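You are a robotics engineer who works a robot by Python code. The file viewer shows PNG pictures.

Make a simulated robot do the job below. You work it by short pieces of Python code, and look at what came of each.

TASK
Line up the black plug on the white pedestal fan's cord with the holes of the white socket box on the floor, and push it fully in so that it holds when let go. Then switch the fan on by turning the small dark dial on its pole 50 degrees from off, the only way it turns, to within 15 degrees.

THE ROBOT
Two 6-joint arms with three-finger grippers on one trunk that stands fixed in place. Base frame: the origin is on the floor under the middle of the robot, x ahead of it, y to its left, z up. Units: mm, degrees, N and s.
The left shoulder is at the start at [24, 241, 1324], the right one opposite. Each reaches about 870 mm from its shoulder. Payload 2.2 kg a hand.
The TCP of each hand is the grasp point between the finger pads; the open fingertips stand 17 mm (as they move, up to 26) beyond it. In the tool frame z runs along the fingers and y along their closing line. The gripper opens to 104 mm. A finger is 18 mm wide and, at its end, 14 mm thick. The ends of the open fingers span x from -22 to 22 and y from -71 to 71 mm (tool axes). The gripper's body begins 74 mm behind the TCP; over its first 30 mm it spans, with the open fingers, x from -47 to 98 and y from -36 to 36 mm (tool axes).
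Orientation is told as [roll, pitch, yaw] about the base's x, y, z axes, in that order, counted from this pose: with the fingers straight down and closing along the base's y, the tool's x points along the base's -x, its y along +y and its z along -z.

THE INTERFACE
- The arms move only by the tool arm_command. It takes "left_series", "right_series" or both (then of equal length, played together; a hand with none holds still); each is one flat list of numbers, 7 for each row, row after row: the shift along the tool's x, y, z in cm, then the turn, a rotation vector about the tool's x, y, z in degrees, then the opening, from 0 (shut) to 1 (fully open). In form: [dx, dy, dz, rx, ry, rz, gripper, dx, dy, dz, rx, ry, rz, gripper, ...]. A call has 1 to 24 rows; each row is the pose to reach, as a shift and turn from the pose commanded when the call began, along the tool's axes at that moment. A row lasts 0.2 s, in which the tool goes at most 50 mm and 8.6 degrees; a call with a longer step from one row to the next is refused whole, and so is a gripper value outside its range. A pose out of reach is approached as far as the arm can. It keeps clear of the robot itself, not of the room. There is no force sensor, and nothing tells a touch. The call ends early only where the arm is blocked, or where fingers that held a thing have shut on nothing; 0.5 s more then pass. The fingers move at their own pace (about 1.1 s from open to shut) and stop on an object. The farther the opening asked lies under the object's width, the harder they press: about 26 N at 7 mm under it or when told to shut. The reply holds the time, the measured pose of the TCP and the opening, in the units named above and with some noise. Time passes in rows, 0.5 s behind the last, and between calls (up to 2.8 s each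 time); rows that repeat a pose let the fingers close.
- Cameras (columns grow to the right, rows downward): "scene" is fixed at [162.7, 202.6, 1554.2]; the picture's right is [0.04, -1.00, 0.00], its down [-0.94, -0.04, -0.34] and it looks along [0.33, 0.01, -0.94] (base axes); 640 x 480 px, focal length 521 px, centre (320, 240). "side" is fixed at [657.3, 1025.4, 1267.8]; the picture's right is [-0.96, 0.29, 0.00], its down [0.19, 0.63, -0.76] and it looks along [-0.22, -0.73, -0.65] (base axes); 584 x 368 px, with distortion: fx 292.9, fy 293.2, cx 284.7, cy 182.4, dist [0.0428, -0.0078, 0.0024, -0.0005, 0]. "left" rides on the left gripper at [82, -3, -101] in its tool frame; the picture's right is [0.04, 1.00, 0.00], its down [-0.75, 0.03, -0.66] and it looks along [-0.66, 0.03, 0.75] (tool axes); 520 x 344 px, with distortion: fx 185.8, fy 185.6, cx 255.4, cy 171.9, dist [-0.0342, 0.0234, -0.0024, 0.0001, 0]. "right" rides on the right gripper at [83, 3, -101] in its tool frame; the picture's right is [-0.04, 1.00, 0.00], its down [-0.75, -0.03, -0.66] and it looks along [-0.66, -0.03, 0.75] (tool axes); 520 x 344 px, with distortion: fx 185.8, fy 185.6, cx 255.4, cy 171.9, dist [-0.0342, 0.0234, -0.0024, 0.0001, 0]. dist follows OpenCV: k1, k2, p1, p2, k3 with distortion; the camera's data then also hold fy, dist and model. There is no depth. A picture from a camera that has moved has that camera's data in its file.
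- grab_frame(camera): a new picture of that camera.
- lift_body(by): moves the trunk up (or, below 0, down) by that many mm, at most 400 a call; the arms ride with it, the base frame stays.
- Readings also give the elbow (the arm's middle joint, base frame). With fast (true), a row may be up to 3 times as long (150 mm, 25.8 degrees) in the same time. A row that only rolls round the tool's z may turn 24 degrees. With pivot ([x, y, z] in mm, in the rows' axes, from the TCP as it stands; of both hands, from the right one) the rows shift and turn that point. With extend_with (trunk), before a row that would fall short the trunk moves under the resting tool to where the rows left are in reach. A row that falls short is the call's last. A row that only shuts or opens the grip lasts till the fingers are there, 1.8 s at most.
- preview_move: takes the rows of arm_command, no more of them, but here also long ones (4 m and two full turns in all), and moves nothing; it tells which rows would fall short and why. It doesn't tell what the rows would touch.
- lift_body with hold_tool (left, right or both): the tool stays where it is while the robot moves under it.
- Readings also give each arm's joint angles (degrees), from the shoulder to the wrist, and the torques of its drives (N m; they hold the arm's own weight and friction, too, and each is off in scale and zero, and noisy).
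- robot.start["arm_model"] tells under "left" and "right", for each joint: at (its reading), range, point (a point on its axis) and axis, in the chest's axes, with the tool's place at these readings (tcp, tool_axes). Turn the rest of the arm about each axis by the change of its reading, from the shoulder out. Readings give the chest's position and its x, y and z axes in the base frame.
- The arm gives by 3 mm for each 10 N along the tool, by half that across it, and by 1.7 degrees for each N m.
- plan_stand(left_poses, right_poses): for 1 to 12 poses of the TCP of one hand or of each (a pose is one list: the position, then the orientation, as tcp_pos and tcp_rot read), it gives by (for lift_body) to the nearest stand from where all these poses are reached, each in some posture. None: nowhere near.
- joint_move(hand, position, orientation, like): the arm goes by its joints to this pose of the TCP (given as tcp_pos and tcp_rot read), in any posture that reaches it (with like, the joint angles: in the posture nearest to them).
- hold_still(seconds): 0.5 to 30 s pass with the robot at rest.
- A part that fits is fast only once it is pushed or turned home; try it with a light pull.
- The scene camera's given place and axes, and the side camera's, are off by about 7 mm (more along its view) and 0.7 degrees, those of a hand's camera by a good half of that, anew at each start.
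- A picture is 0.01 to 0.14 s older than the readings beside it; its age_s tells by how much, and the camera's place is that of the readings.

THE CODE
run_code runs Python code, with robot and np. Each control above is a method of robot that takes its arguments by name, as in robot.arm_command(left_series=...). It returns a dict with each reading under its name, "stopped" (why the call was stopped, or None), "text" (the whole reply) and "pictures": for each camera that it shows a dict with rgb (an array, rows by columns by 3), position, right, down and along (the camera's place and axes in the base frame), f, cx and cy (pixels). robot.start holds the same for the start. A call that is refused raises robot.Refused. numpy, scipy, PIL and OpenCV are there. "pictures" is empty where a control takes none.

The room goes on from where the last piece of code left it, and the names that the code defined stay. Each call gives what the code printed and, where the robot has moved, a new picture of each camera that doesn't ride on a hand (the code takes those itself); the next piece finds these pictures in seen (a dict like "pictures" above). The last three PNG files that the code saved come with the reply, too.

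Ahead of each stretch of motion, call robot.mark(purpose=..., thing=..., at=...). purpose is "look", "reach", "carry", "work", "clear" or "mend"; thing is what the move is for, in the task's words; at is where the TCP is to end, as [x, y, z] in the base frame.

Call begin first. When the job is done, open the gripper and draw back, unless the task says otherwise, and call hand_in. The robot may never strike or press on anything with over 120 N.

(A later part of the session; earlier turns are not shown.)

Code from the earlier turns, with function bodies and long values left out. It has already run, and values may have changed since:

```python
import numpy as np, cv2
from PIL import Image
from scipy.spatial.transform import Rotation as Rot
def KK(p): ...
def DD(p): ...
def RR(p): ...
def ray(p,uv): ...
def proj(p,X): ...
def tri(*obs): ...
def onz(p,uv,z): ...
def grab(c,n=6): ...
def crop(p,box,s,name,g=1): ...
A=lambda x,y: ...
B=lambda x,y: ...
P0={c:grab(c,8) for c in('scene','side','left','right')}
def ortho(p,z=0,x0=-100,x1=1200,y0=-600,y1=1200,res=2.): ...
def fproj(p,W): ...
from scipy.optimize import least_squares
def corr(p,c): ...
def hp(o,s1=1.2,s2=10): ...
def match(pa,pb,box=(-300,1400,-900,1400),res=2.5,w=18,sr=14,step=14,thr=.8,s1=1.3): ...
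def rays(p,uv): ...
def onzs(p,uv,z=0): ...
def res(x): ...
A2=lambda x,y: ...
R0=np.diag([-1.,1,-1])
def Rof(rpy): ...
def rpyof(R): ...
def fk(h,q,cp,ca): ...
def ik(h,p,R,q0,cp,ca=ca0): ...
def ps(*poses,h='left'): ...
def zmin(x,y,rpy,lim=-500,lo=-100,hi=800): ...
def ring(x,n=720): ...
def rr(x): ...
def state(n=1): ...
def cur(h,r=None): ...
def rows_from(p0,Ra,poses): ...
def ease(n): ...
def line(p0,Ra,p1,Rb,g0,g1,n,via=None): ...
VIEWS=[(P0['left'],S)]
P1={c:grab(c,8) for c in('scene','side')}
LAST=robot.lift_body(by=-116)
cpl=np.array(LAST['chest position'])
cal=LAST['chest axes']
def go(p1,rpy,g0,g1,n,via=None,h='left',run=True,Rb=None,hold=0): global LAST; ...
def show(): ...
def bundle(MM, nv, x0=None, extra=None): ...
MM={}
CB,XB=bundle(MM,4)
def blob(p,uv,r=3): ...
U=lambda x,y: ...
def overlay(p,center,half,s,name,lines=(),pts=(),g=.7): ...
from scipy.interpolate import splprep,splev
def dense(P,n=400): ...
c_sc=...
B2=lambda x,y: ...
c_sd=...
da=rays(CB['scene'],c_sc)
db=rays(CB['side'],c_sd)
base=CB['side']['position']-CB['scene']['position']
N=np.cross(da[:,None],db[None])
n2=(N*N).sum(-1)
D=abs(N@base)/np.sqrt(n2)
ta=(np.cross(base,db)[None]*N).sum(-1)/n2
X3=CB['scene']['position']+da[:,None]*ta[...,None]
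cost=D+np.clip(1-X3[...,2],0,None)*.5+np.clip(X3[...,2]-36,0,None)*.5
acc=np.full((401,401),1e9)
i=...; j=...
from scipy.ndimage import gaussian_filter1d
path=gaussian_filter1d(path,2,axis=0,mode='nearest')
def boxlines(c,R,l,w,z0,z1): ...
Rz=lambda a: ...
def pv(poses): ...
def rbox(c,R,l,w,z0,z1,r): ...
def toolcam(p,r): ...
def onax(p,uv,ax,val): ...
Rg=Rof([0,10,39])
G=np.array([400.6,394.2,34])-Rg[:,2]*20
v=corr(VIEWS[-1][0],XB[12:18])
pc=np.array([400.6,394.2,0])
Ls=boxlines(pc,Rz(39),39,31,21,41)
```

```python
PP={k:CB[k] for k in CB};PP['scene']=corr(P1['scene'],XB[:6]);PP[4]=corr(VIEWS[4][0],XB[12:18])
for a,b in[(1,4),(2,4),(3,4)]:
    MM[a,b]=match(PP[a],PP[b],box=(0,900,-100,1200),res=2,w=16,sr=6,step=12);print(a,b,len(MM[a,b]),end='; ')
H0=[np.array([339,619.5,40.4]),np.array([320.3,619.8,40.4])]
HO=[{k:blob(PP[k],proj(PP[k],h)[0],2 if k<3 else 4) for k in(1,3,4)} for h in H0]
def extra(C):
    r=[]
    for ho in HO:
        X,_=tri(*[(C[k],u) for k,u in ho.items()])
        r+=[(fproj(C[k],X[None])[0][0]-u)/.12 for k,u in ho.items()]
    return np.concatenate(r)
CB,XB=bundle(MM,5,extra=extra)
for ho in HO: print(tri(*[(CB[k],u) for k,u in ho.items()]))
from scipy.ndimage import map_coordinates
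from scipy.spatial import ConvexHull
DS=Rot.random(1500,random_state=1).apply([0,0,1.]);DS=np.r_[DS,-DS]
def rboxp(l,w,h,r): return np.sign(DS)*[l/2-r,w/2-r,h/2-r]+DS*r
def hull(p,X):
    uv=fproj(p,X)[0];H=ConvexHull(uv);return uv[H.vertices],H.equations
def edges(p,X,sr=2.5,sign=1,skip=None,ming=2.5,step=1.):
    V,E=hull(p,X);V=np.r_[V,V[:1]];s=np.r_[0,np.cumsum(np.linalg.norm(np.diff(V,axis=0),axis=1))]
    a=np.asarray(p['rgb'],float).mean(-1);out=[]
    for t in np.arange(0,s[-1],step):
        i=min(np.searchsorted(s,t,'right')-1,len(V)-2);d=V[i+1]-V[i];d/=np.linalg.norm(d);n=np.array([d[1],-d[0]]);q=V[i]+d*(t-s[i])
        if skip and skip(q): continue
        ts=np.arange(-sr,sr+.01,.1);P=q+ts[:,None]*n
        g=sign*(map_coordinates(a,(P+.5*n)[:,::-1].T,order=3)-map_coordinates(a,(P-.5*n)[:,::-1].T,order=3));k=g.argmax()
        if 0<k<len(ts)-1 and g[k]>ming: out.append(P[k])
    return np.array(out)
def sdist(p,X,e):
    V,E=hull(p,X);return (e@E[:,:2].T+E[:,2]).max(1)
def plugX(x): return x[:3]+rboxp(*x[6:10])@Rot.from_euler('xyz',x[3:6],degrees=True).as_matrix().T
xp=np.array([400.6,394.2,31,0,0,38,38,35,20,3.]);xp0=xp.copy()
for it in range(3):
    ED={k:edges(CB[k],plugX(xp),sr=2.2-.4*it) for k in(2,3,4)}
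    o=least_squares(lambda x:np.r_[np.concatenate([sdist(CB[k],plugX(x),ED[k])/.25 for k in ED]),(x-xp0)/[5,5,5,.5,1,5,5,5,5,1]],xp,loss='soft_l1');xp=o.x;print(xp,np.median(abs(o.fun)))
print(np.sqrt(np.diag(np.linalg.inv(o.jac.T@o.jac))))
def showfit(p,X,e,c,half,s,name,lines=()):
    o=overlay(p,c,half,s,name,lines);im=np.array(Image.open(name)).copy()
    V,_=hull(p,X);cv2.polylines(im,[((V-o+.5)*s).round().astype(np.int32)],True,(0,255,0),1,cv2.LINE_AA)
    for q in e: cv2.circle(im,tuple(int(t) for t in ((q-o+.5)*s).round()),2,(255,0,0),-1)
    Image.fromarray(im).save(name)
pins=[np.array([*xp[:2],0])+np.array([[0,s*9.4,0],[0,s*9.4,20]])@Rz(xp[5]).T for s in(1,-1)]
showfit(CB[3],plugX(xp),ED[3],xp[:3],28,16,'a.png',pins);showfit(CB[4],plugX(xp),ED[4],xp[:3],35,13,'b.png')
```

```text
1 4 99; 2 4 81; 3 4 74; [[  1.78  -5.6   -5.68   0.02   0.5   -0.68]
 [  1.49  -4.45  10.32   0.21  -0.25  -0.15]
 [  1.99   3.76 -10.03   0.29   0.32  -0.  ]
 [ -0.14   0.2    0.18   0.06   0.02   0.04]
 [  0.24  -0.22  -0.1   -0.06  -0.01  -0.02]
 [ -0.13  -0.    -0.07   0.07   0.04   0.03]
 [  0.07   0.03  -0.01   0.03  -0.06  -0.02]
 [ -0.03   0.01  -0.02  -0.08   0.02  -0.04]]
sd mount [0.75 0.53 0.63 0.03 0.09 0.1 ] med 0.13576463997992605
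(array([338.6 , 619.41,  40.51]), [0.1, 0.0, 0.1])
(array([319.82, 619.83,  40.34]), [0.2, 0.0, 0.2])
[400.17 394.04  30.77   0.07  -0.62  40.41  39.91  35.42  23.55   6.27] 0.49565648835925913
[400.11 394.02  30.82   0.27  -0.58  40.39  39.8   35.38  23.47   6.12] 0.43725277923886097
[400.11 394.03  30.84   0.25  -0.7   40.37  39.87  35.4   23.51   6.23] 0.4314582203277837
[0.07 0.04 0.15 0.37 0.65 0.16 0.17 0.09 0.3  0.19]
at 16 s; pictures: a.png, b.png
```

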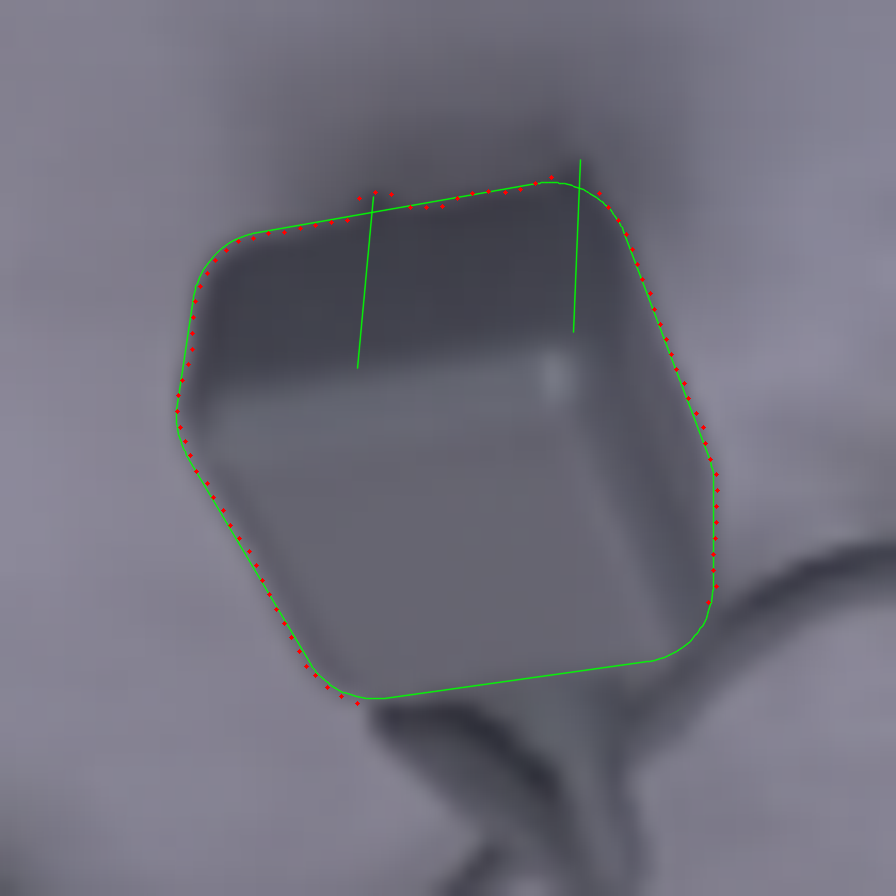

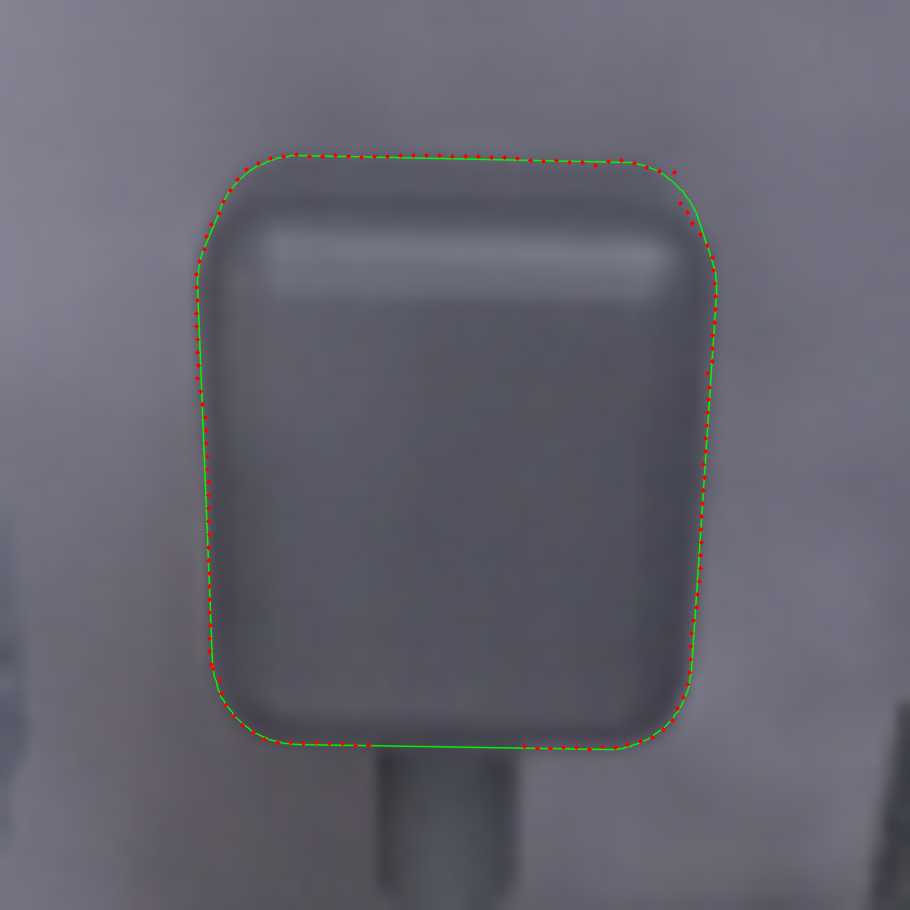

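```python
Rg=Rof([0,10,40.4]);G=np.array([400.1,394.0,31])-Rg[:,2]*20.3;print(G)
robot.mark(purpose='reach',thing='black plug',at=[float(v) for v in G.round()])
p0,Ra=cur('left')
L=line(p0,Ra,G,Rg,.55,.45,4)+[(G,Rg,.40),(G,Rg,0.0)]
LAST=robot.arm_command(left_series=rows_from(p0,Ra,L));show()
VIEWS.append((grab('left',1),LAST))
v=corr(VIEWS[-1][0],XB[12:18])
crop(v,(130,70,390,250),5,'a.png',.7)
showfit(v,plugX(xp),[],xp[:3],45,11,'b.png')
```

```text
[402.78 396.28  50.99]
None {'time': 17.7, 'left_tcp_pos': [401.6, 397.2, 52.5], 'left_tcp_rot': [0.2, 10.1, 40.3], 'left_grip_width': 36.4, 'left_joint angles': [34.9, 17.6, 0.0, 43.2, 26.8, -61.7, 21.7], 'left_joint torques': [7.93, 6.81, -0.74, 4.43, 0.11, -0.25, 0.01], 'left_elbow': [208.0, 346.4, 476.9], "left joints allow a turn about the tool's z of": [190.0, -150.0], 'trunk travel left (down, up)': [0.0, 742.0], 'chest position': [122.9, 0.1, 808.6]}
["left joints allow a turn about the tool's z of: [190.0, -150.0]"]
at 18 s; pictures: scene, side, a.png, b.png
```

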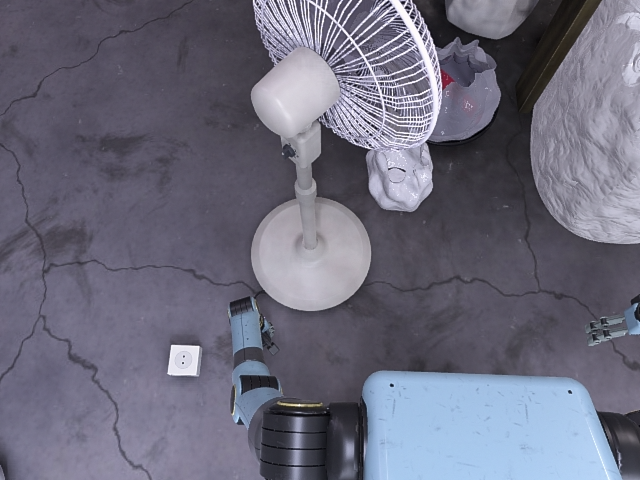

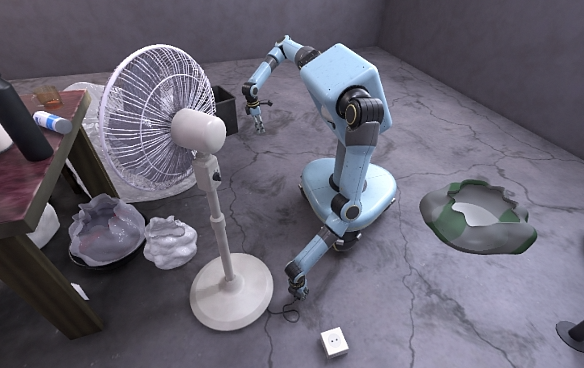

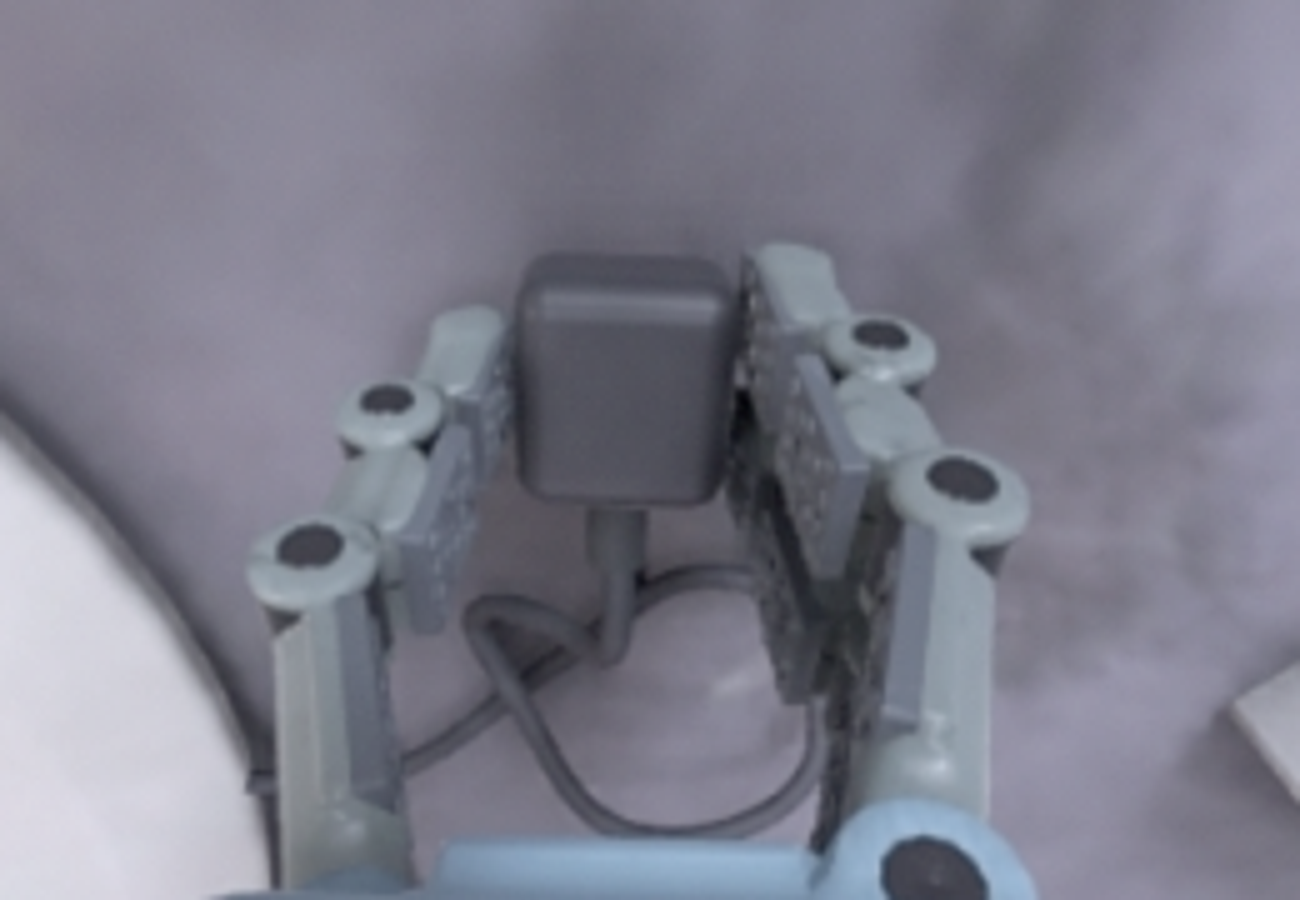

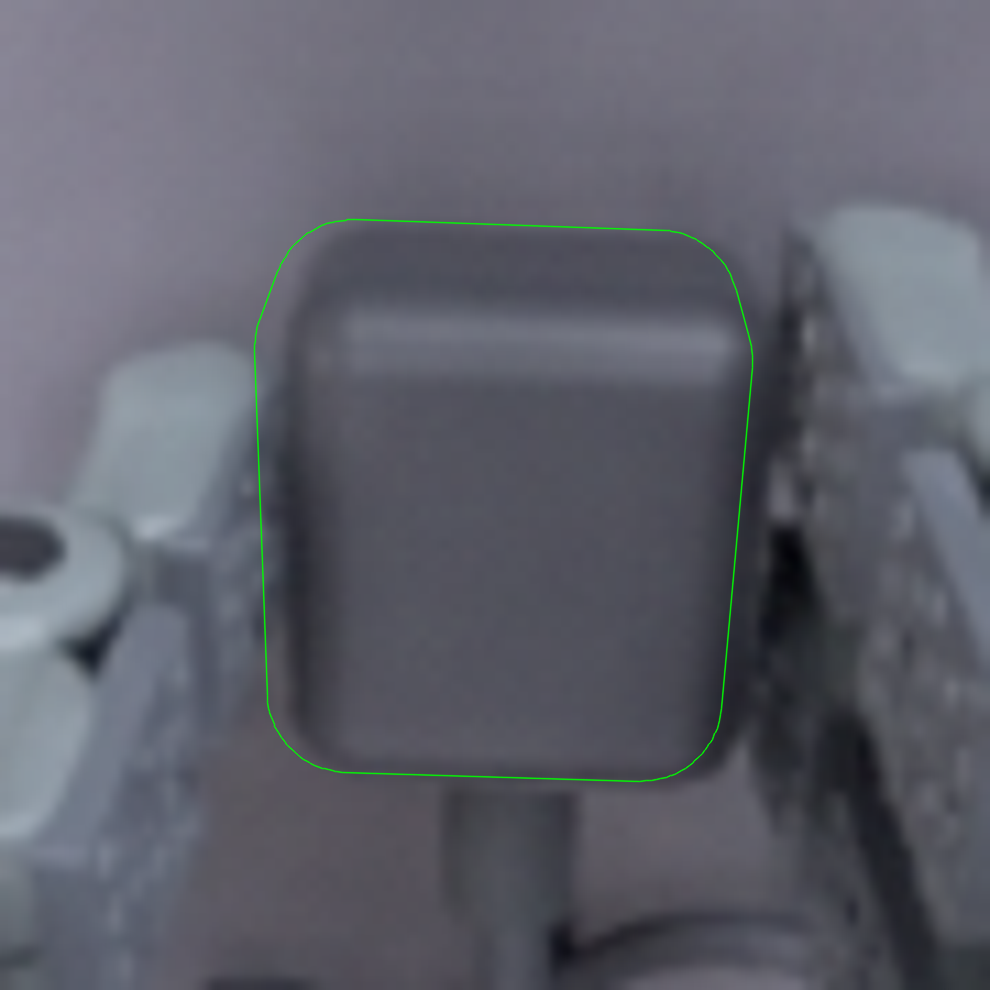

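```python
p0,Ra=cur('left');GRASP=(p0,Ra)
pl_t=Ra.T@(xp[:3]-p0)+[0,2,0];print(pl_t)
c0=p0+Ra@pl_t;c1=np.array([329.2,602,40.4+30.8+20])
n=24;L=[]
tt=np.arange(1,n+1)/n
def trap(t,a=.15):
    t=np.clip(t,0,1);v=1/(1-a)
    return np.where(t<a,v*t*t/(2*a),np.where(t>1-a,1-v*(1-t)**2/(2*a),v*(t-a/2)))
for t in tt:
    s=float(trap((t-.06)/.94));z=c0[2]+(c1[2]-c0[2])*float(trap(t/.42,.35))+10*np.sin(np.pi*t)
    c=c0+(c1-c0)*s;c[2]=z
    R=Rz(-131*s)@Ra;L.append((c-R@pl_t,R,0.))
s=rows_from(p0,Ra,L);t=robot.preview_move(left_series=s)['text'];print(t,L[-1][0])
if t.startswith('every'):
    robot.mark(purpose='carry',thing='black plug',at=[329,616,74])
    LAST=robot.arm_command(left_series=s);show()
    VIEWS.append((grab('left',1),LAST))
    v=corr(VIEWS[-1][0],XB[12:18])
    crop(v,(0,0,520,344),2.5,'a.png',.8)
    crop(v,(180,70,330,200),8,'b.png',.8)
```

```text
[-0.66  0.47 21.88]
every row is in reach [328.62 598.82 112.85]
None {'time': 23.0, 'left_tcp_pos': [328.4, 598.5, 111.7], 'left_tcp_rot': [0.6, 10.1, -90.2], 'left_grip_width': 36.9, 'left_joint angles': [15.6, 37.0, 0.0, 58.9, 34.7, -50.1, -105.5], 'left_joint torques': [2.53, 13.93, -0.78, 2.71, -0.43, -0.05, -0.14], 'left_elbow': [112.1, 447.6, 526.9], "left joints allow a turn about the tool's z of": [60.0, -270.0], 'trunk travel left (down, up)': [0.0, 742.0], 'chest position': [122.9, 0.3, 808.5]}
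["left joints allow a turn about the tool's z of: [60.0, -270.0]"]
at 23 s; pictures: scene, side, a.png, b.png
```

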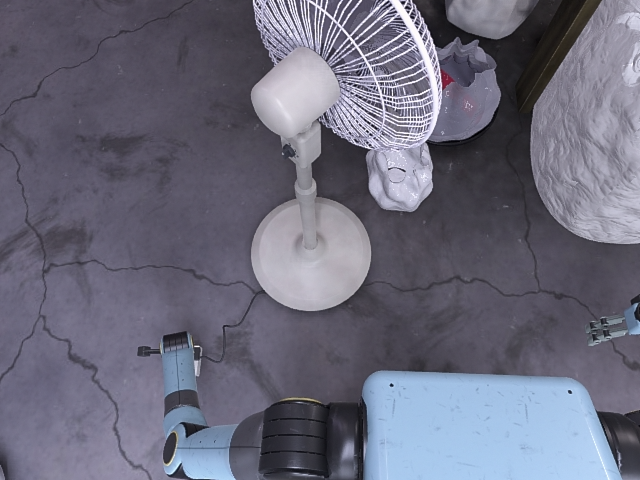

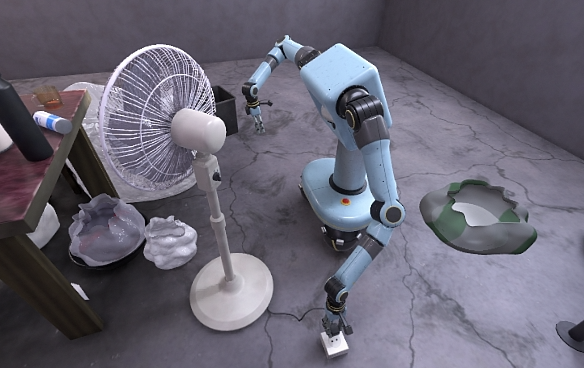

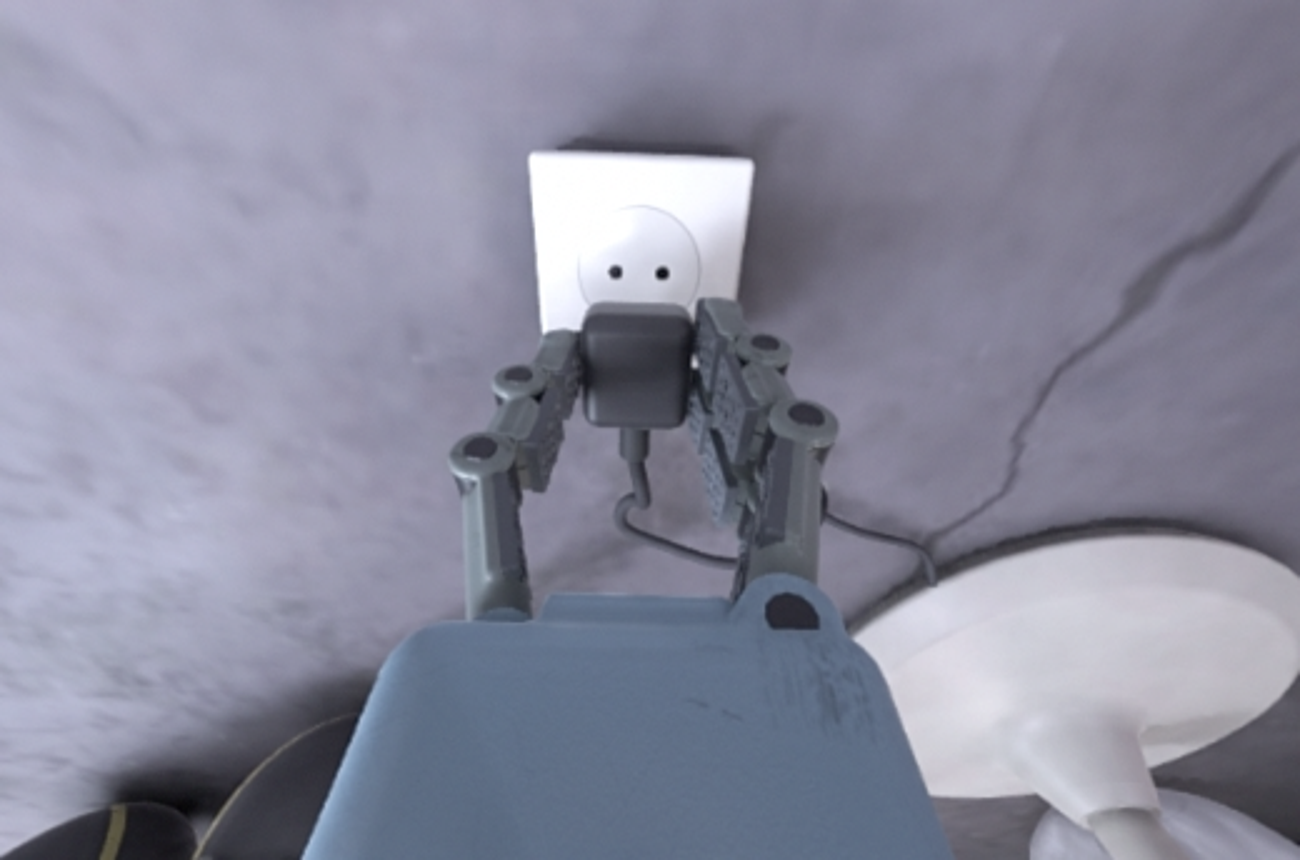

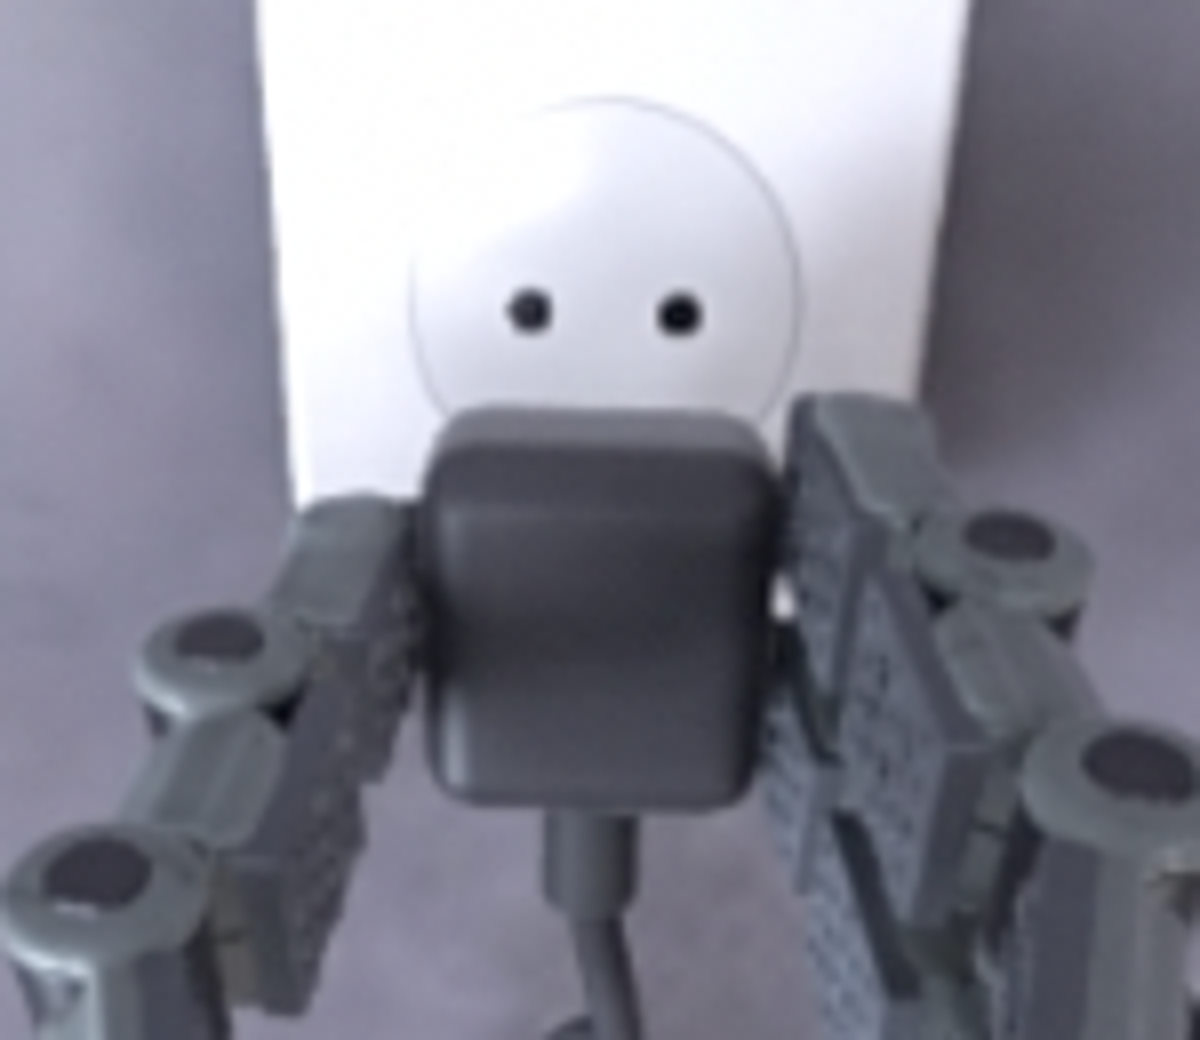

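```python
PP={k:CB[k] for k in CB};PP[5]=corr(VIEWS[5][0],XB[12:18]);PP[6]=corr(VIEWS[6][0],XB[12:18])
for a,b in[(1,6),(2,6),(4,5),(2,5)]:
    MM[a,b]=match(PP[a],PP[b],box=(-100,900,-100,1200),res=2,w=16,sr=6,step=12);print(a,b,len(MM[a,b]),end='; ')
for h,ho in zip(H0,HO):
    for k in(5,6): ho[k]=blob(PP[k],proj(PP[k],h)[0],5 if k==6 else 4);print(k,ho[k],onz(PP[k],ho[k],40.4))
CB,XB=bundle(MM,7,extra=extra)
HH=[]
for ho in HO: X,e=tri(*[(CB[k],u) for k,u in ho.items()]);print(X,e);HH.append(X)
# plug on the floor again
for it in range(2):
    ED={k:edges(CB[k],plugX(xp),sr=1.8) for k in(2,3,4)}
    o=least_squares(lambda x:np.r_[np.concatenate([sdist(CB[k],plugX(x),ED[k])/.25 for k in ED]),(x-xp0)/[5,5,5,.2,.5,5,5,5,5,2]],xp,loss='soft_l1');xp=o.x
print('floor',xp)
def fitplug(cam,c,R,sr=2.,sg=(3,3,1.,1.5,3,3)):
    x0=np.r_[c,Rot.from_matrix(R).as_euler('xyz',degrees=True)];x=x0.copy()
    for it in range(3):
        e=edges(cam,plugX(np.r_[x,xp[6:]]),sr=sr)
        o=least_squares(lambda y:np.r_[sdist(cam,plugX(np.r_[y,xp[6:]]),e)/.3,(y-x0)/sg],x,loss='cauchy');x=o.x
    print('fit',x,'sd',np.sqrt(np.diag(np.linalg.inv(o.jac.T@o.jac))));return np.r_[x,xp[6:]],e
x5,e5=fitplug(CB[5],xp[:3]+GRASP[1]@[0,2,0],Rz(xp[5]))
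p6,R6=cur('left')
x6,e6=fitplug(CB[6],p6+R6@GRASP[1].T@(x5[:3]-GRASP[0]),R6@GRASP[1].T@Rz(x5[5]))
for x,(p,R) in((x5,GRASP),(x6,(p6,R6))):
    print(R.T@(x[:3]-p),Rot.from_matrix(R0@R.T@Rot.from_euler('xyz',x[3:6],degrees=True).as_matrix()).as_euler('xyz',degrees=True))
showfit(CB[5],plugX(x5),e5,x5[:3],45,11,'a.png');showfit(CB[6],plugX(x6),e6,x6[:3],45,11,'b.png')
crop(seen['side'],(305,305,365,365),16,'c.png',.7)
```

```text
1 6 14; 2 6 7; 4 5 65; 2 5 52; 5 [439.71 237.4 ] [338.63 620.76  40.4 ]
6 [264.49 108.93] [340.49 623.22  40.4 ]
5 [459.33 228.78] [319.51 620.73  40.4 ]
6 [245.88 108.5 ] [321.53 623.09  40.4 ]
[[ 3.66 -7.75 -3.94  0.01  0.62 -0.61]
 [-0.04 -3.76  9.81  0.24 -0.2  -0.07]
 [ 1.8   5.62 -8.41  0.3   0.25  0.05]
 [-0.18  0.16  0.24  0.05 -0.01  0.03]
 [ 0.5  -0.31 -0.13 -0.08 -0.04 -0.02]
 [ 0.14  0.06 -0.36  0.06  0.02  0.06]
 [-0.06 -0.2   0.11  0.01 -0.05 -0.01]
 [-0.09  0.03 -0.08 -0.07  0.05 -0.07]
 [-0.2   0.02  0.22 -0.02  0.04  0.03]
 [-0.1   0.27 -0.02  0.06  0.   -0.02]]
sd mount [0.45 0.26 0.39 0.03 0.08 0.1 ] med 0.13931161436281164
[340.45 620.33  40.61] [0.2, 0.1, 0.0, 0.0, 0.1]
[321.58 620.37  40.66] [0.3, 0.0, 0.1, 0.1, 0.1]
floor [401.61 395.09  31.95  -0.11  -1.14  40.52  39.1   34.88  24.09   5.79]
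fit [400.85 396.73  31.53   0.1   -0.45  39.9 ] sd [0.11 0.09 0.22 0.58 1.71 0.26]
fit [330.21 600.88  91.06   8.62   6.63 -85.85] sd [0.06 0.1  0.33 0.81 1.89 0.36]
[-2.81  0.06 20.8 ] [ -0.03 -10.55  -0.37]
[-1.27  1.59 20.76] [ 7.26 -3.4   4.37]
at 23 s; pictures: a.png, b.png, c.png
```

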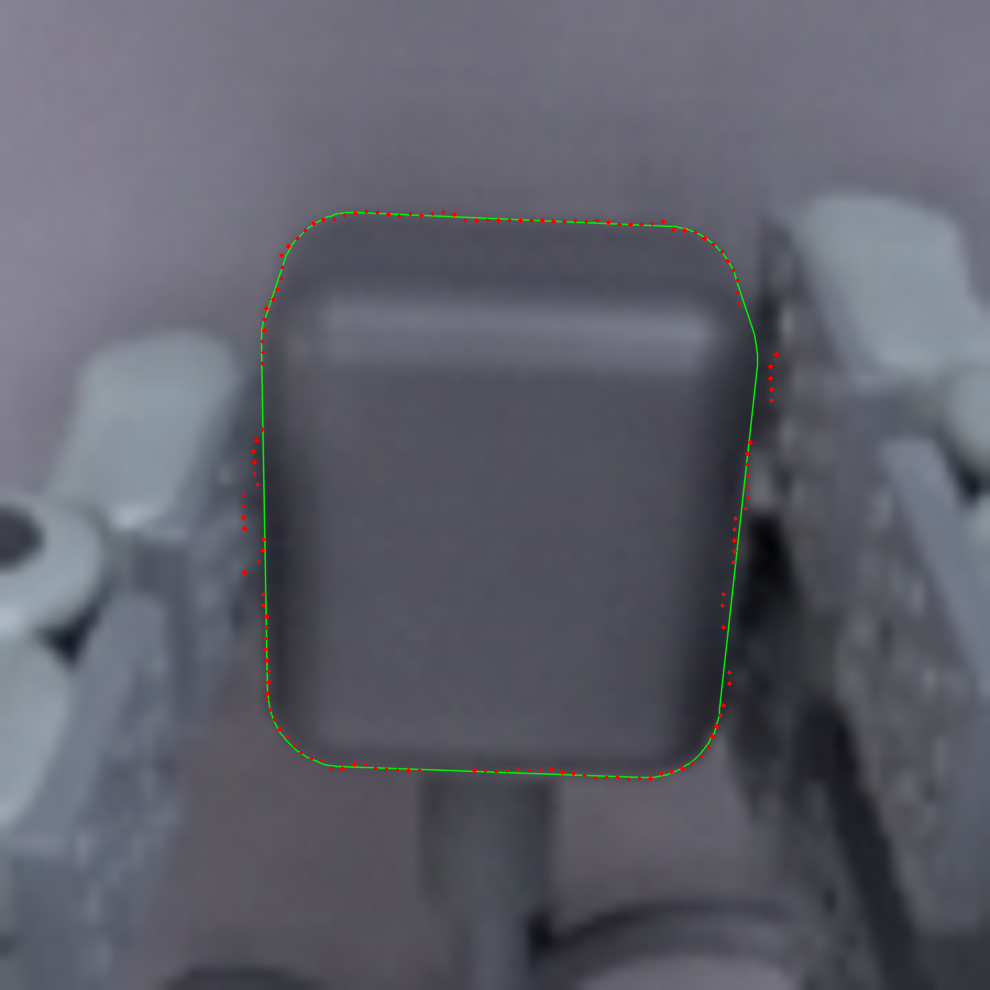

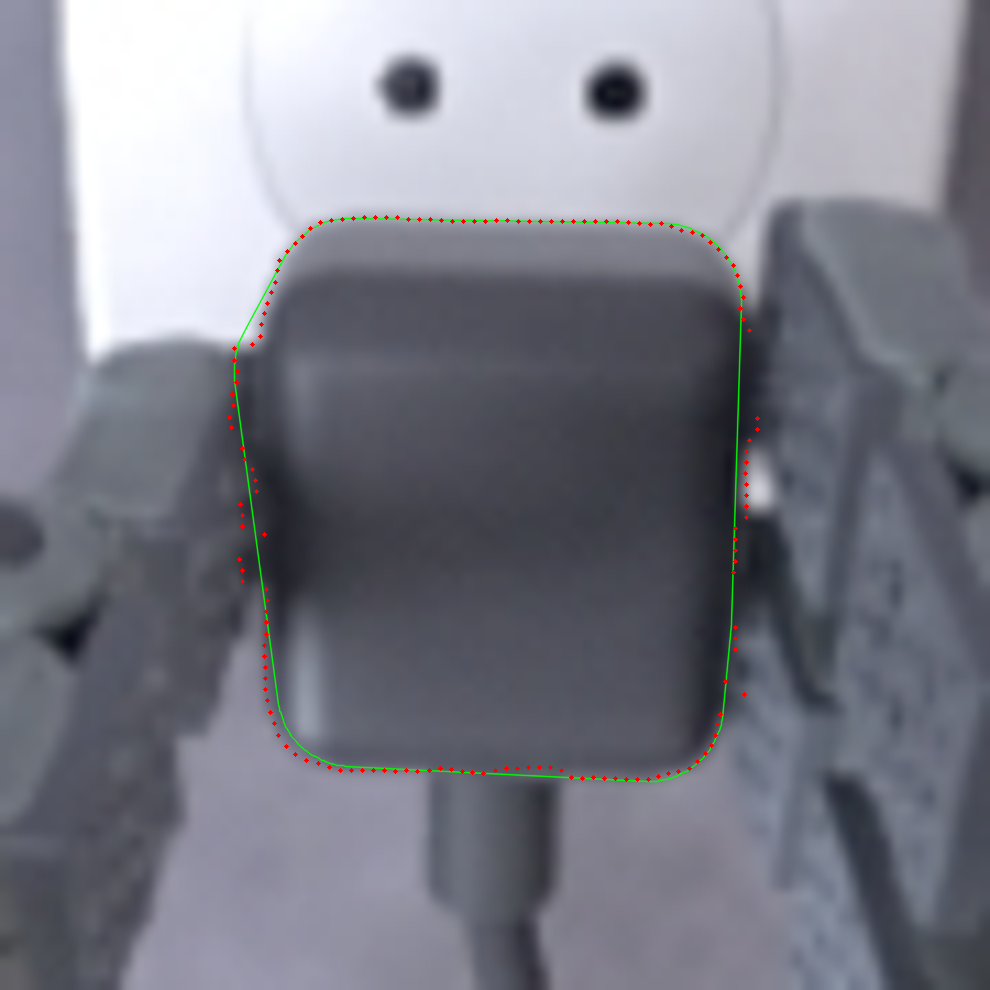

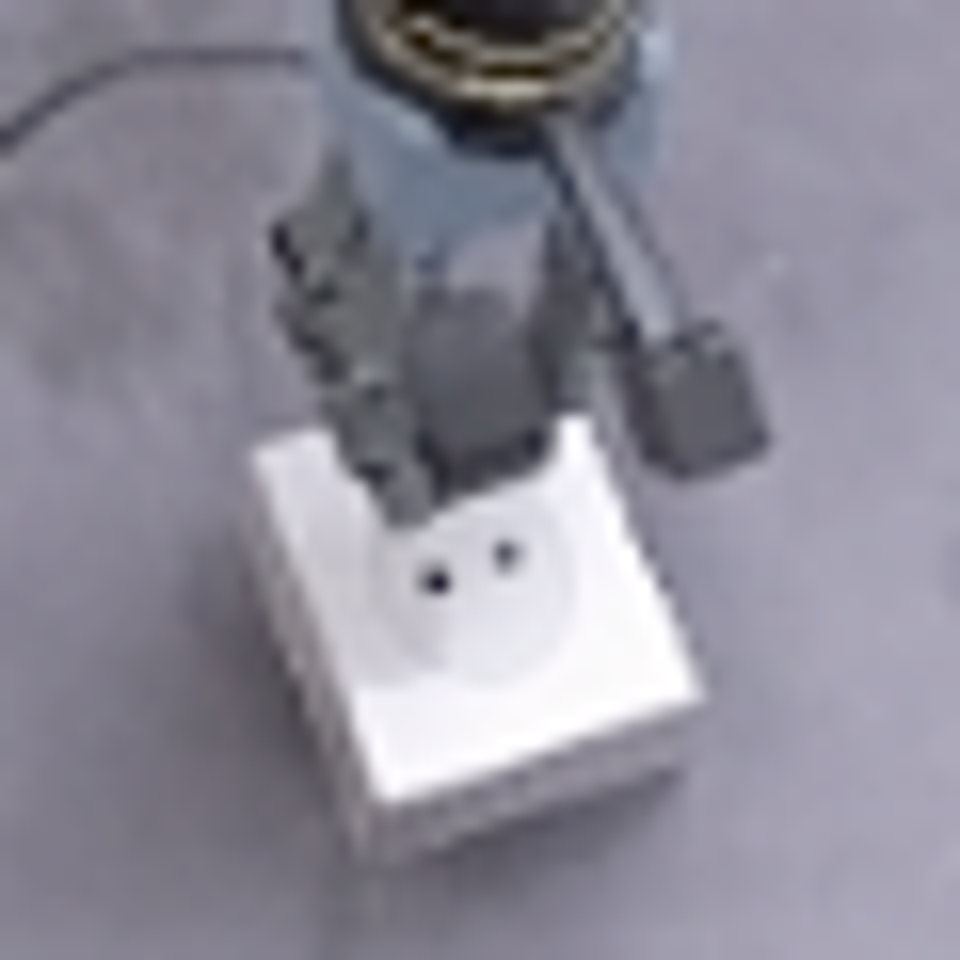

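```python
def Rx_(x): return Rot.from_euler('xyz',x[3:6],degrees=True).as_matrix()
def transfer(x,ca,cb):
    T=RR(cb).T@RR(ca);c=cb['position']+T@(x[:3]-ca['position'])
    return np.r_[c,Rot.from_matrix(T@Rx_(x)).as_euler('xyz',degrees=True),x[6:]]
skip=lambda q:(q[0]<240 and 130<q[1]<158) or (q[0]>270 and 129<q[1]<166) or (q[1]>165 and 246<q[0]<262)
def fitplug(cam,xi,sr=1.8,sg=(3,3,.5,1.,2,3)):
    x0=xi[:6].copy();x=x0.copy()
    for it in range(3):
        e=edges(cam,plugX(np.r_[x,xi[6:]]),sr=sr,skip=skip)
        o=least_squares(lambda y:np.r_[sdist(cam,plugX(np.r_[y,xi[6:]]),e)/.4,(y-x0)/sg],x,loss='soft_l1');x=o.x
    print('fit',x,'sd',np.sqrt(np.diag(np.linalg.inv(o.jac.T@o.jac))));return np.r_[x,xi[6:]],e
xi=xp.copy();xi[:3]+=GRASP[1]@[0,2,0];xi[3:5]=0
x5,e5=fitplug(CB[5],xi)
x6p=transfer(x5,CB[5],CB[6]);print('pred',x6p)
x6,e6=fitplug(CB[6],x6p)
ims=[]
for k,x in((5,x5),(6,x6p)):
    t=np.linspace(0,2*np.pi,40)
    ring_=[x[:3]+np.c_[np.full(40,d),5.2*np.cos(t),5.2*np.sin(t)]@Rx_(x).T for d in(36,)]
    showfit(CB[k],plugX(x),[],[255,155],45,8,'t.png',ring_);ims.append(np.array(Image.open('t.png')))
Image.fromarray(np.hstack(ims)).save('a.png')
showfit(CB[6],plugX(x6),e6,x6[:3],45,11,'b.png')
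import os;os.remove('t.png')
```

```text
fit [400.86 396.75  31.58   0.19   0.07  40.05] sd [0.12 0.09 0.26 0.75 1.71 0.39]
pred [330.23 600.98  90.38   0.57   0.02 -90.57  39.1   34.88  24.09   5.79]
fit [330.19 600.98  90.75   0.97  -0.07 -89.9 ] sd [0.07 0.13 0.25 0.76 1.68 0.38]
at 23 s; pictures: a.png, b.png
```

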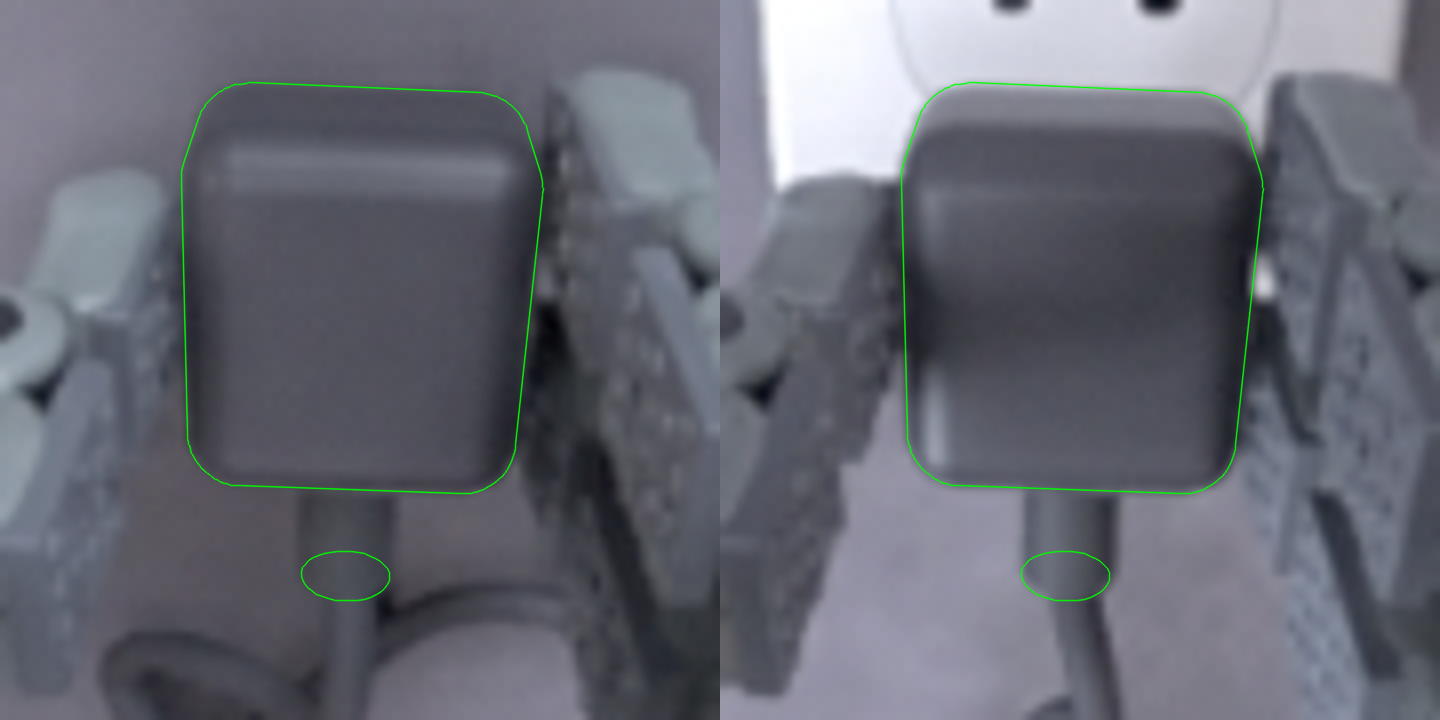

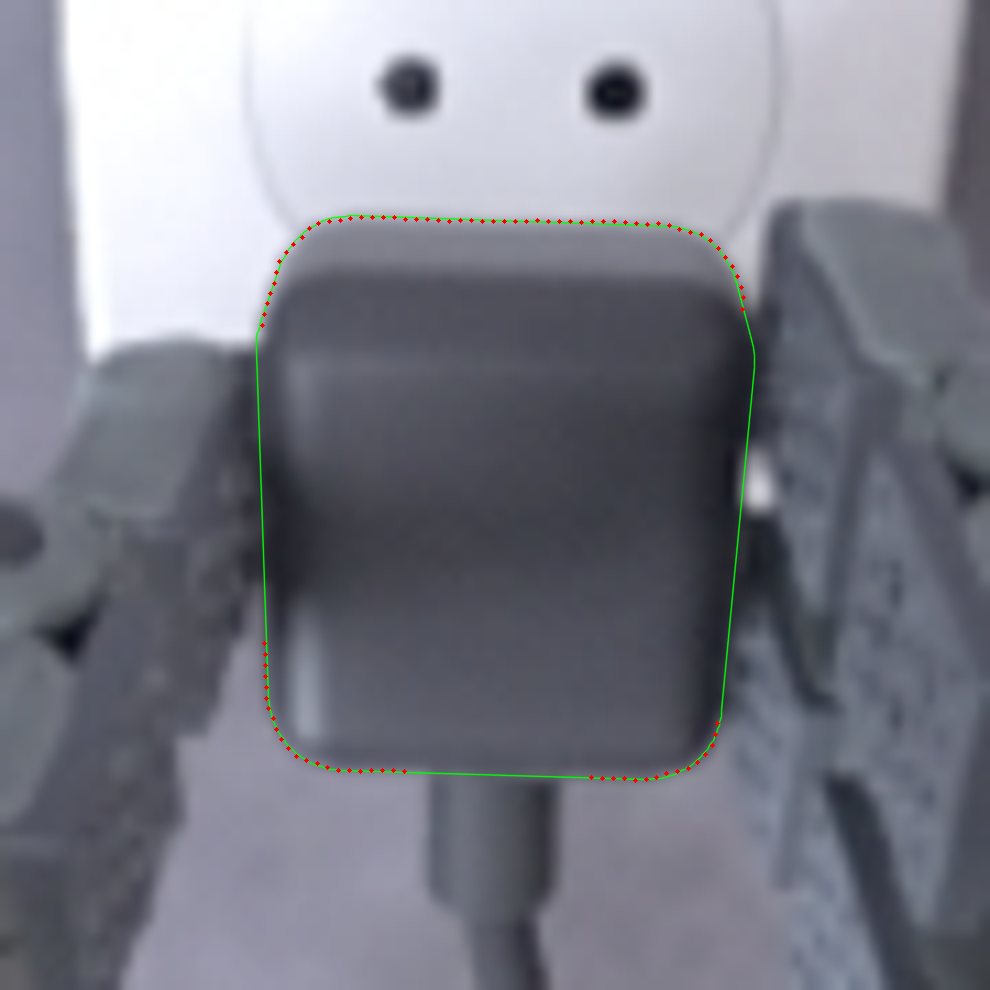

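```python
HC=(HH[0]+HH[1])/2;print(HC)
a=onz(CB[3],U(412,272+14*1.1),2.2);b=onz(CB[3],U(584,245+14*1.1),2.2);print('pins in plug',Rz(xp[5]).T@((a+b)/2-xp[:3]))
x6m=x6.copy();x6m[2]=90.6;x6m[3:6]=[.65,0,-90.0]
p6,R6=cur('left');PT=R6.T@(x6m[:3]-p6);RT=R6.T@Rx_(x6m)
Rins=Rz(-90.1)@RT.T
def tcp_for(c): return np.array(c)-Rins@PT
T=tcp_for([HC[0],HC[1],76.3]);print(T,rpyof(Rins))
go(T,None,0,0,5,via=[T[0],T[1],p6[2]-3],Rb=Rins)
def check(fit=True):
    VIEWS.append((grab('left',1),LAST));v=corr(VIEWS[-1][0],XB[12:18]);p,R=cur('left')
    x=np.r_[p+R@PT,Rot.from_matrix(R@RT).as_euler('xyz',degrees=True),xp[6:]]
    print('by readings',x[:6],'tip err',x[:3]+Rx_(x)@[0,0,-31.7]-HC)
    xf,e=fitplug(v,x);print('by picture tip err',xf[:3]+Rx_(xf)@[0,0,-31.7]-HC)
    t=np.linspace(0,2*np.pi,80)
    showfit(v,plugX(xf),e,[255,135],75,7,'a.png',[HC+np.c_[24.6*np.cos(t),24.6*np.sin(t),0*t],HC+np.array([[1,1,0],[1,-1,0],[-1,-1,0],[-1,1,0],[1,1,0]])*42.5])
    return v,xf
def sockedges(v):
    a=np.asarray(v['rgb'],float).mean(-1);out=[]
    for nm,base_,n in(('+y',[HC+[d,0,-1] for d in np.linspace(-30,30,13)],[0,1,0]),('+x',[HC+[0,d,-1] for d in np.linspace(26,36,6)],[1,0,0]),('-x',[HC+[0,d,-1] for d in np.linspace(26,36,6)],[-1,0,0])):
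        r=[]
        for b in base_:
            ts=np.arange(37,48,.05);uv=fproj(v,b+np.outer(ts,n))[0];pr=map_coordinates(a,uv[:,::-1].T,order=3);r.append(ts[np.argmin(np.gradient(gaussian_filter1d(pr,6)))])
        out.append((nm,round(float(np.mean(r)),2)))
        if nm=='+y': out.append(('ang',round(float(np.degrees(np.polyfit(np.linspace(-30,30,13),r,1)[0])),2)))
    return out
v,xf=check();print(sockedges(CB[6]),sockedges(v))
```

```text
[331.01 620.35  40.63]
pins in plug [  1.22  -0.94 -29.75]
[329.46 617.87  97.42] [ -0.06  10.1  -90.42]
every row is in reach
None {'time': 24.5, 'left_tcp_pos': [330.0, 619.1, 96.6], 'left_tcp_rot': [0.0, 9.9, -90.6], 'left_grip_width': 36.9, 'left_joint angles': [21.3, 36.2, 0.0, 48.2, 36.8, -46.9, -113.1], 'left_joint torques': [3.63, 14.93, -0.9, 3.13, -0.36, 0.12, -0.1], 'left_elbow': [137.9, 442.8, 519.3], "left joints allow a turn about the tool's z of": [60.0, -280.0], 'trunk travel left (down, up)': [0.0, 742.0], 'chest position': [122.9, 0.3, 808.5]}
["left joints allow a turn about the tool's z of: [60.0, -280.0]"]
by readings [331.58 621.5   75.47   0.06  -0.2  -90.29] tip err [0.6  1.04 3.14]
fit [330.53 619.88  76.37   0.48   0.02 -90.03] sd [0.07 0.13 0.26 0.77 1.69 0.39]
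by picture tip err [-0.22 -0.46  4.04]
[('+y', 41.88), ('ang', -0.03), ('+x', 41.06), ('-x', 41.54)] [('+y', 42.25), ('ang', 2.81), ('+x', 41.15), ('-x', 41.49)]
at 24 s; pictures: scene, side, a.png
```

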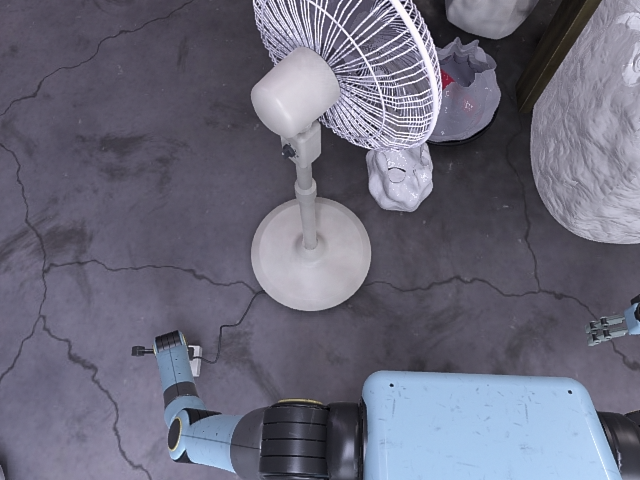

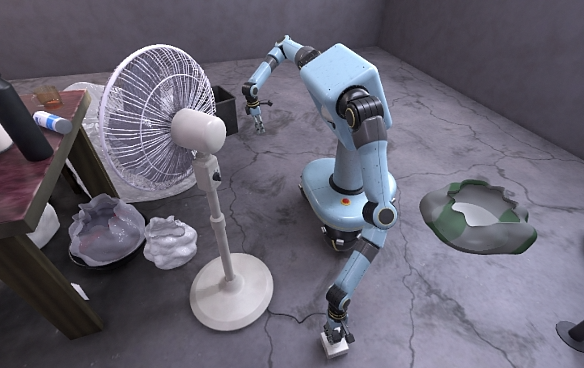

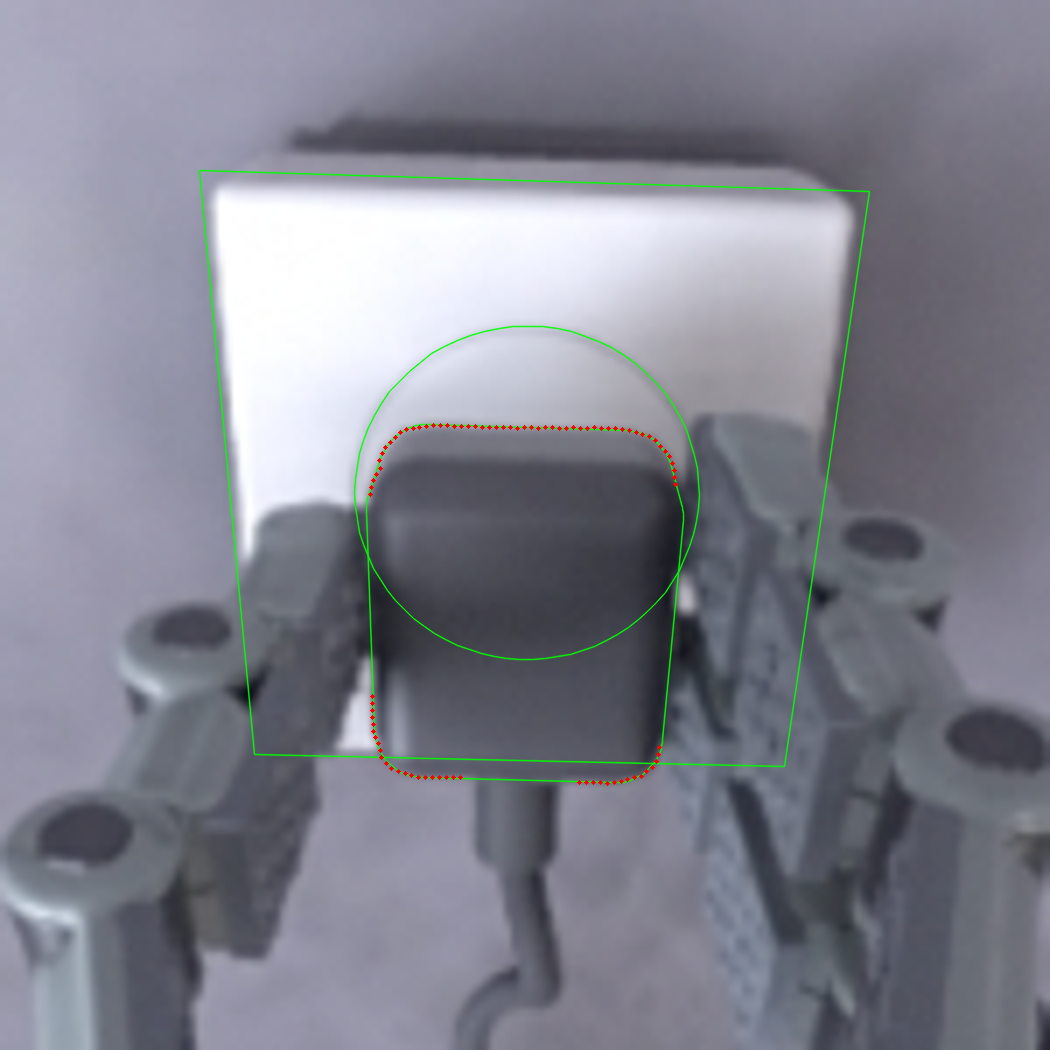

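```python
for p,r in VIEWS: tc=toolcam(p,r);print(tc['position'],tc['along']*1000)
print(transfer(xf,v,CB[6])[:6],x6[:6])
def ringfit(v,a0=20,a1=160,fixr=None):
    a=np.asarray(v['rgb'],float).mean(-1);P=[]
    for an in np.radians(np.arange(a0,a1,3)):
        ts=np.arange(21.5,27,.05);n=np.array([np.cos(an),np.sin(an),0]);uv=fproj(v,HC+np.outer(ts,n))[0]
        pr=map_coordinates(a,uv[:,::-1].T,order=3);pr=pr-np.linspace(pr[0],pr[-1],len(pr));k=pr.argmin()
        if pr[k]<-5: P.append(ts[k]*n[:2])
    P=np.array(P)
    o=least_squares(lambda y:np.r_[np.linalg.norm(P-y[:2],axis=1)-y[2],0 if fixr is None else 30*(y[2]-fixr)],[0,0,24],loss='soft_l1',f_scale=.2);return o.x,len(P)
r6=ringfit(CB[6],-25,205);print(r6,ringfit(CB[6],25,155,r6[0][2]),ringfit(v,25,155,r6[0][2]))
```

```text
[  82.62   -1.9  -100.74] [-653.88   25.9   756.24]
[  81.6    -2.38 -100.1 ] [-655.25   25.64  755.05]
[  81.8    -3.5  -101.51] [-654.37   26.9   755.75]
[  81.67   -3.35 -100.82] [-656.05   27.52  754.28]
[  82.55   -1.82 -100.82] [-656.72   27.45  753.67]
[  82.7    -2.9  -100.87] [-656.69   25.33  753.71]
[ 84.39  -1.38 -99.77] [-656.35   23.9   754.07]
[  82.24   -2.87 -101.47] [-653.79   26.18  756.15]
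[330.21 600.93  90.61   0.96  -0.03 -89.8 ] [330.19 600.98  90.75   0.97  -0.07 -89.9 ]
(array([-0.08,  0.11, 24.52]), 56) (array([-0.14,  0.13, 24.52]), 29) (array([ 0.07, -0.4 , 24.52]), 43)
at 24 s; pictures: none, as the robot has not moved
```

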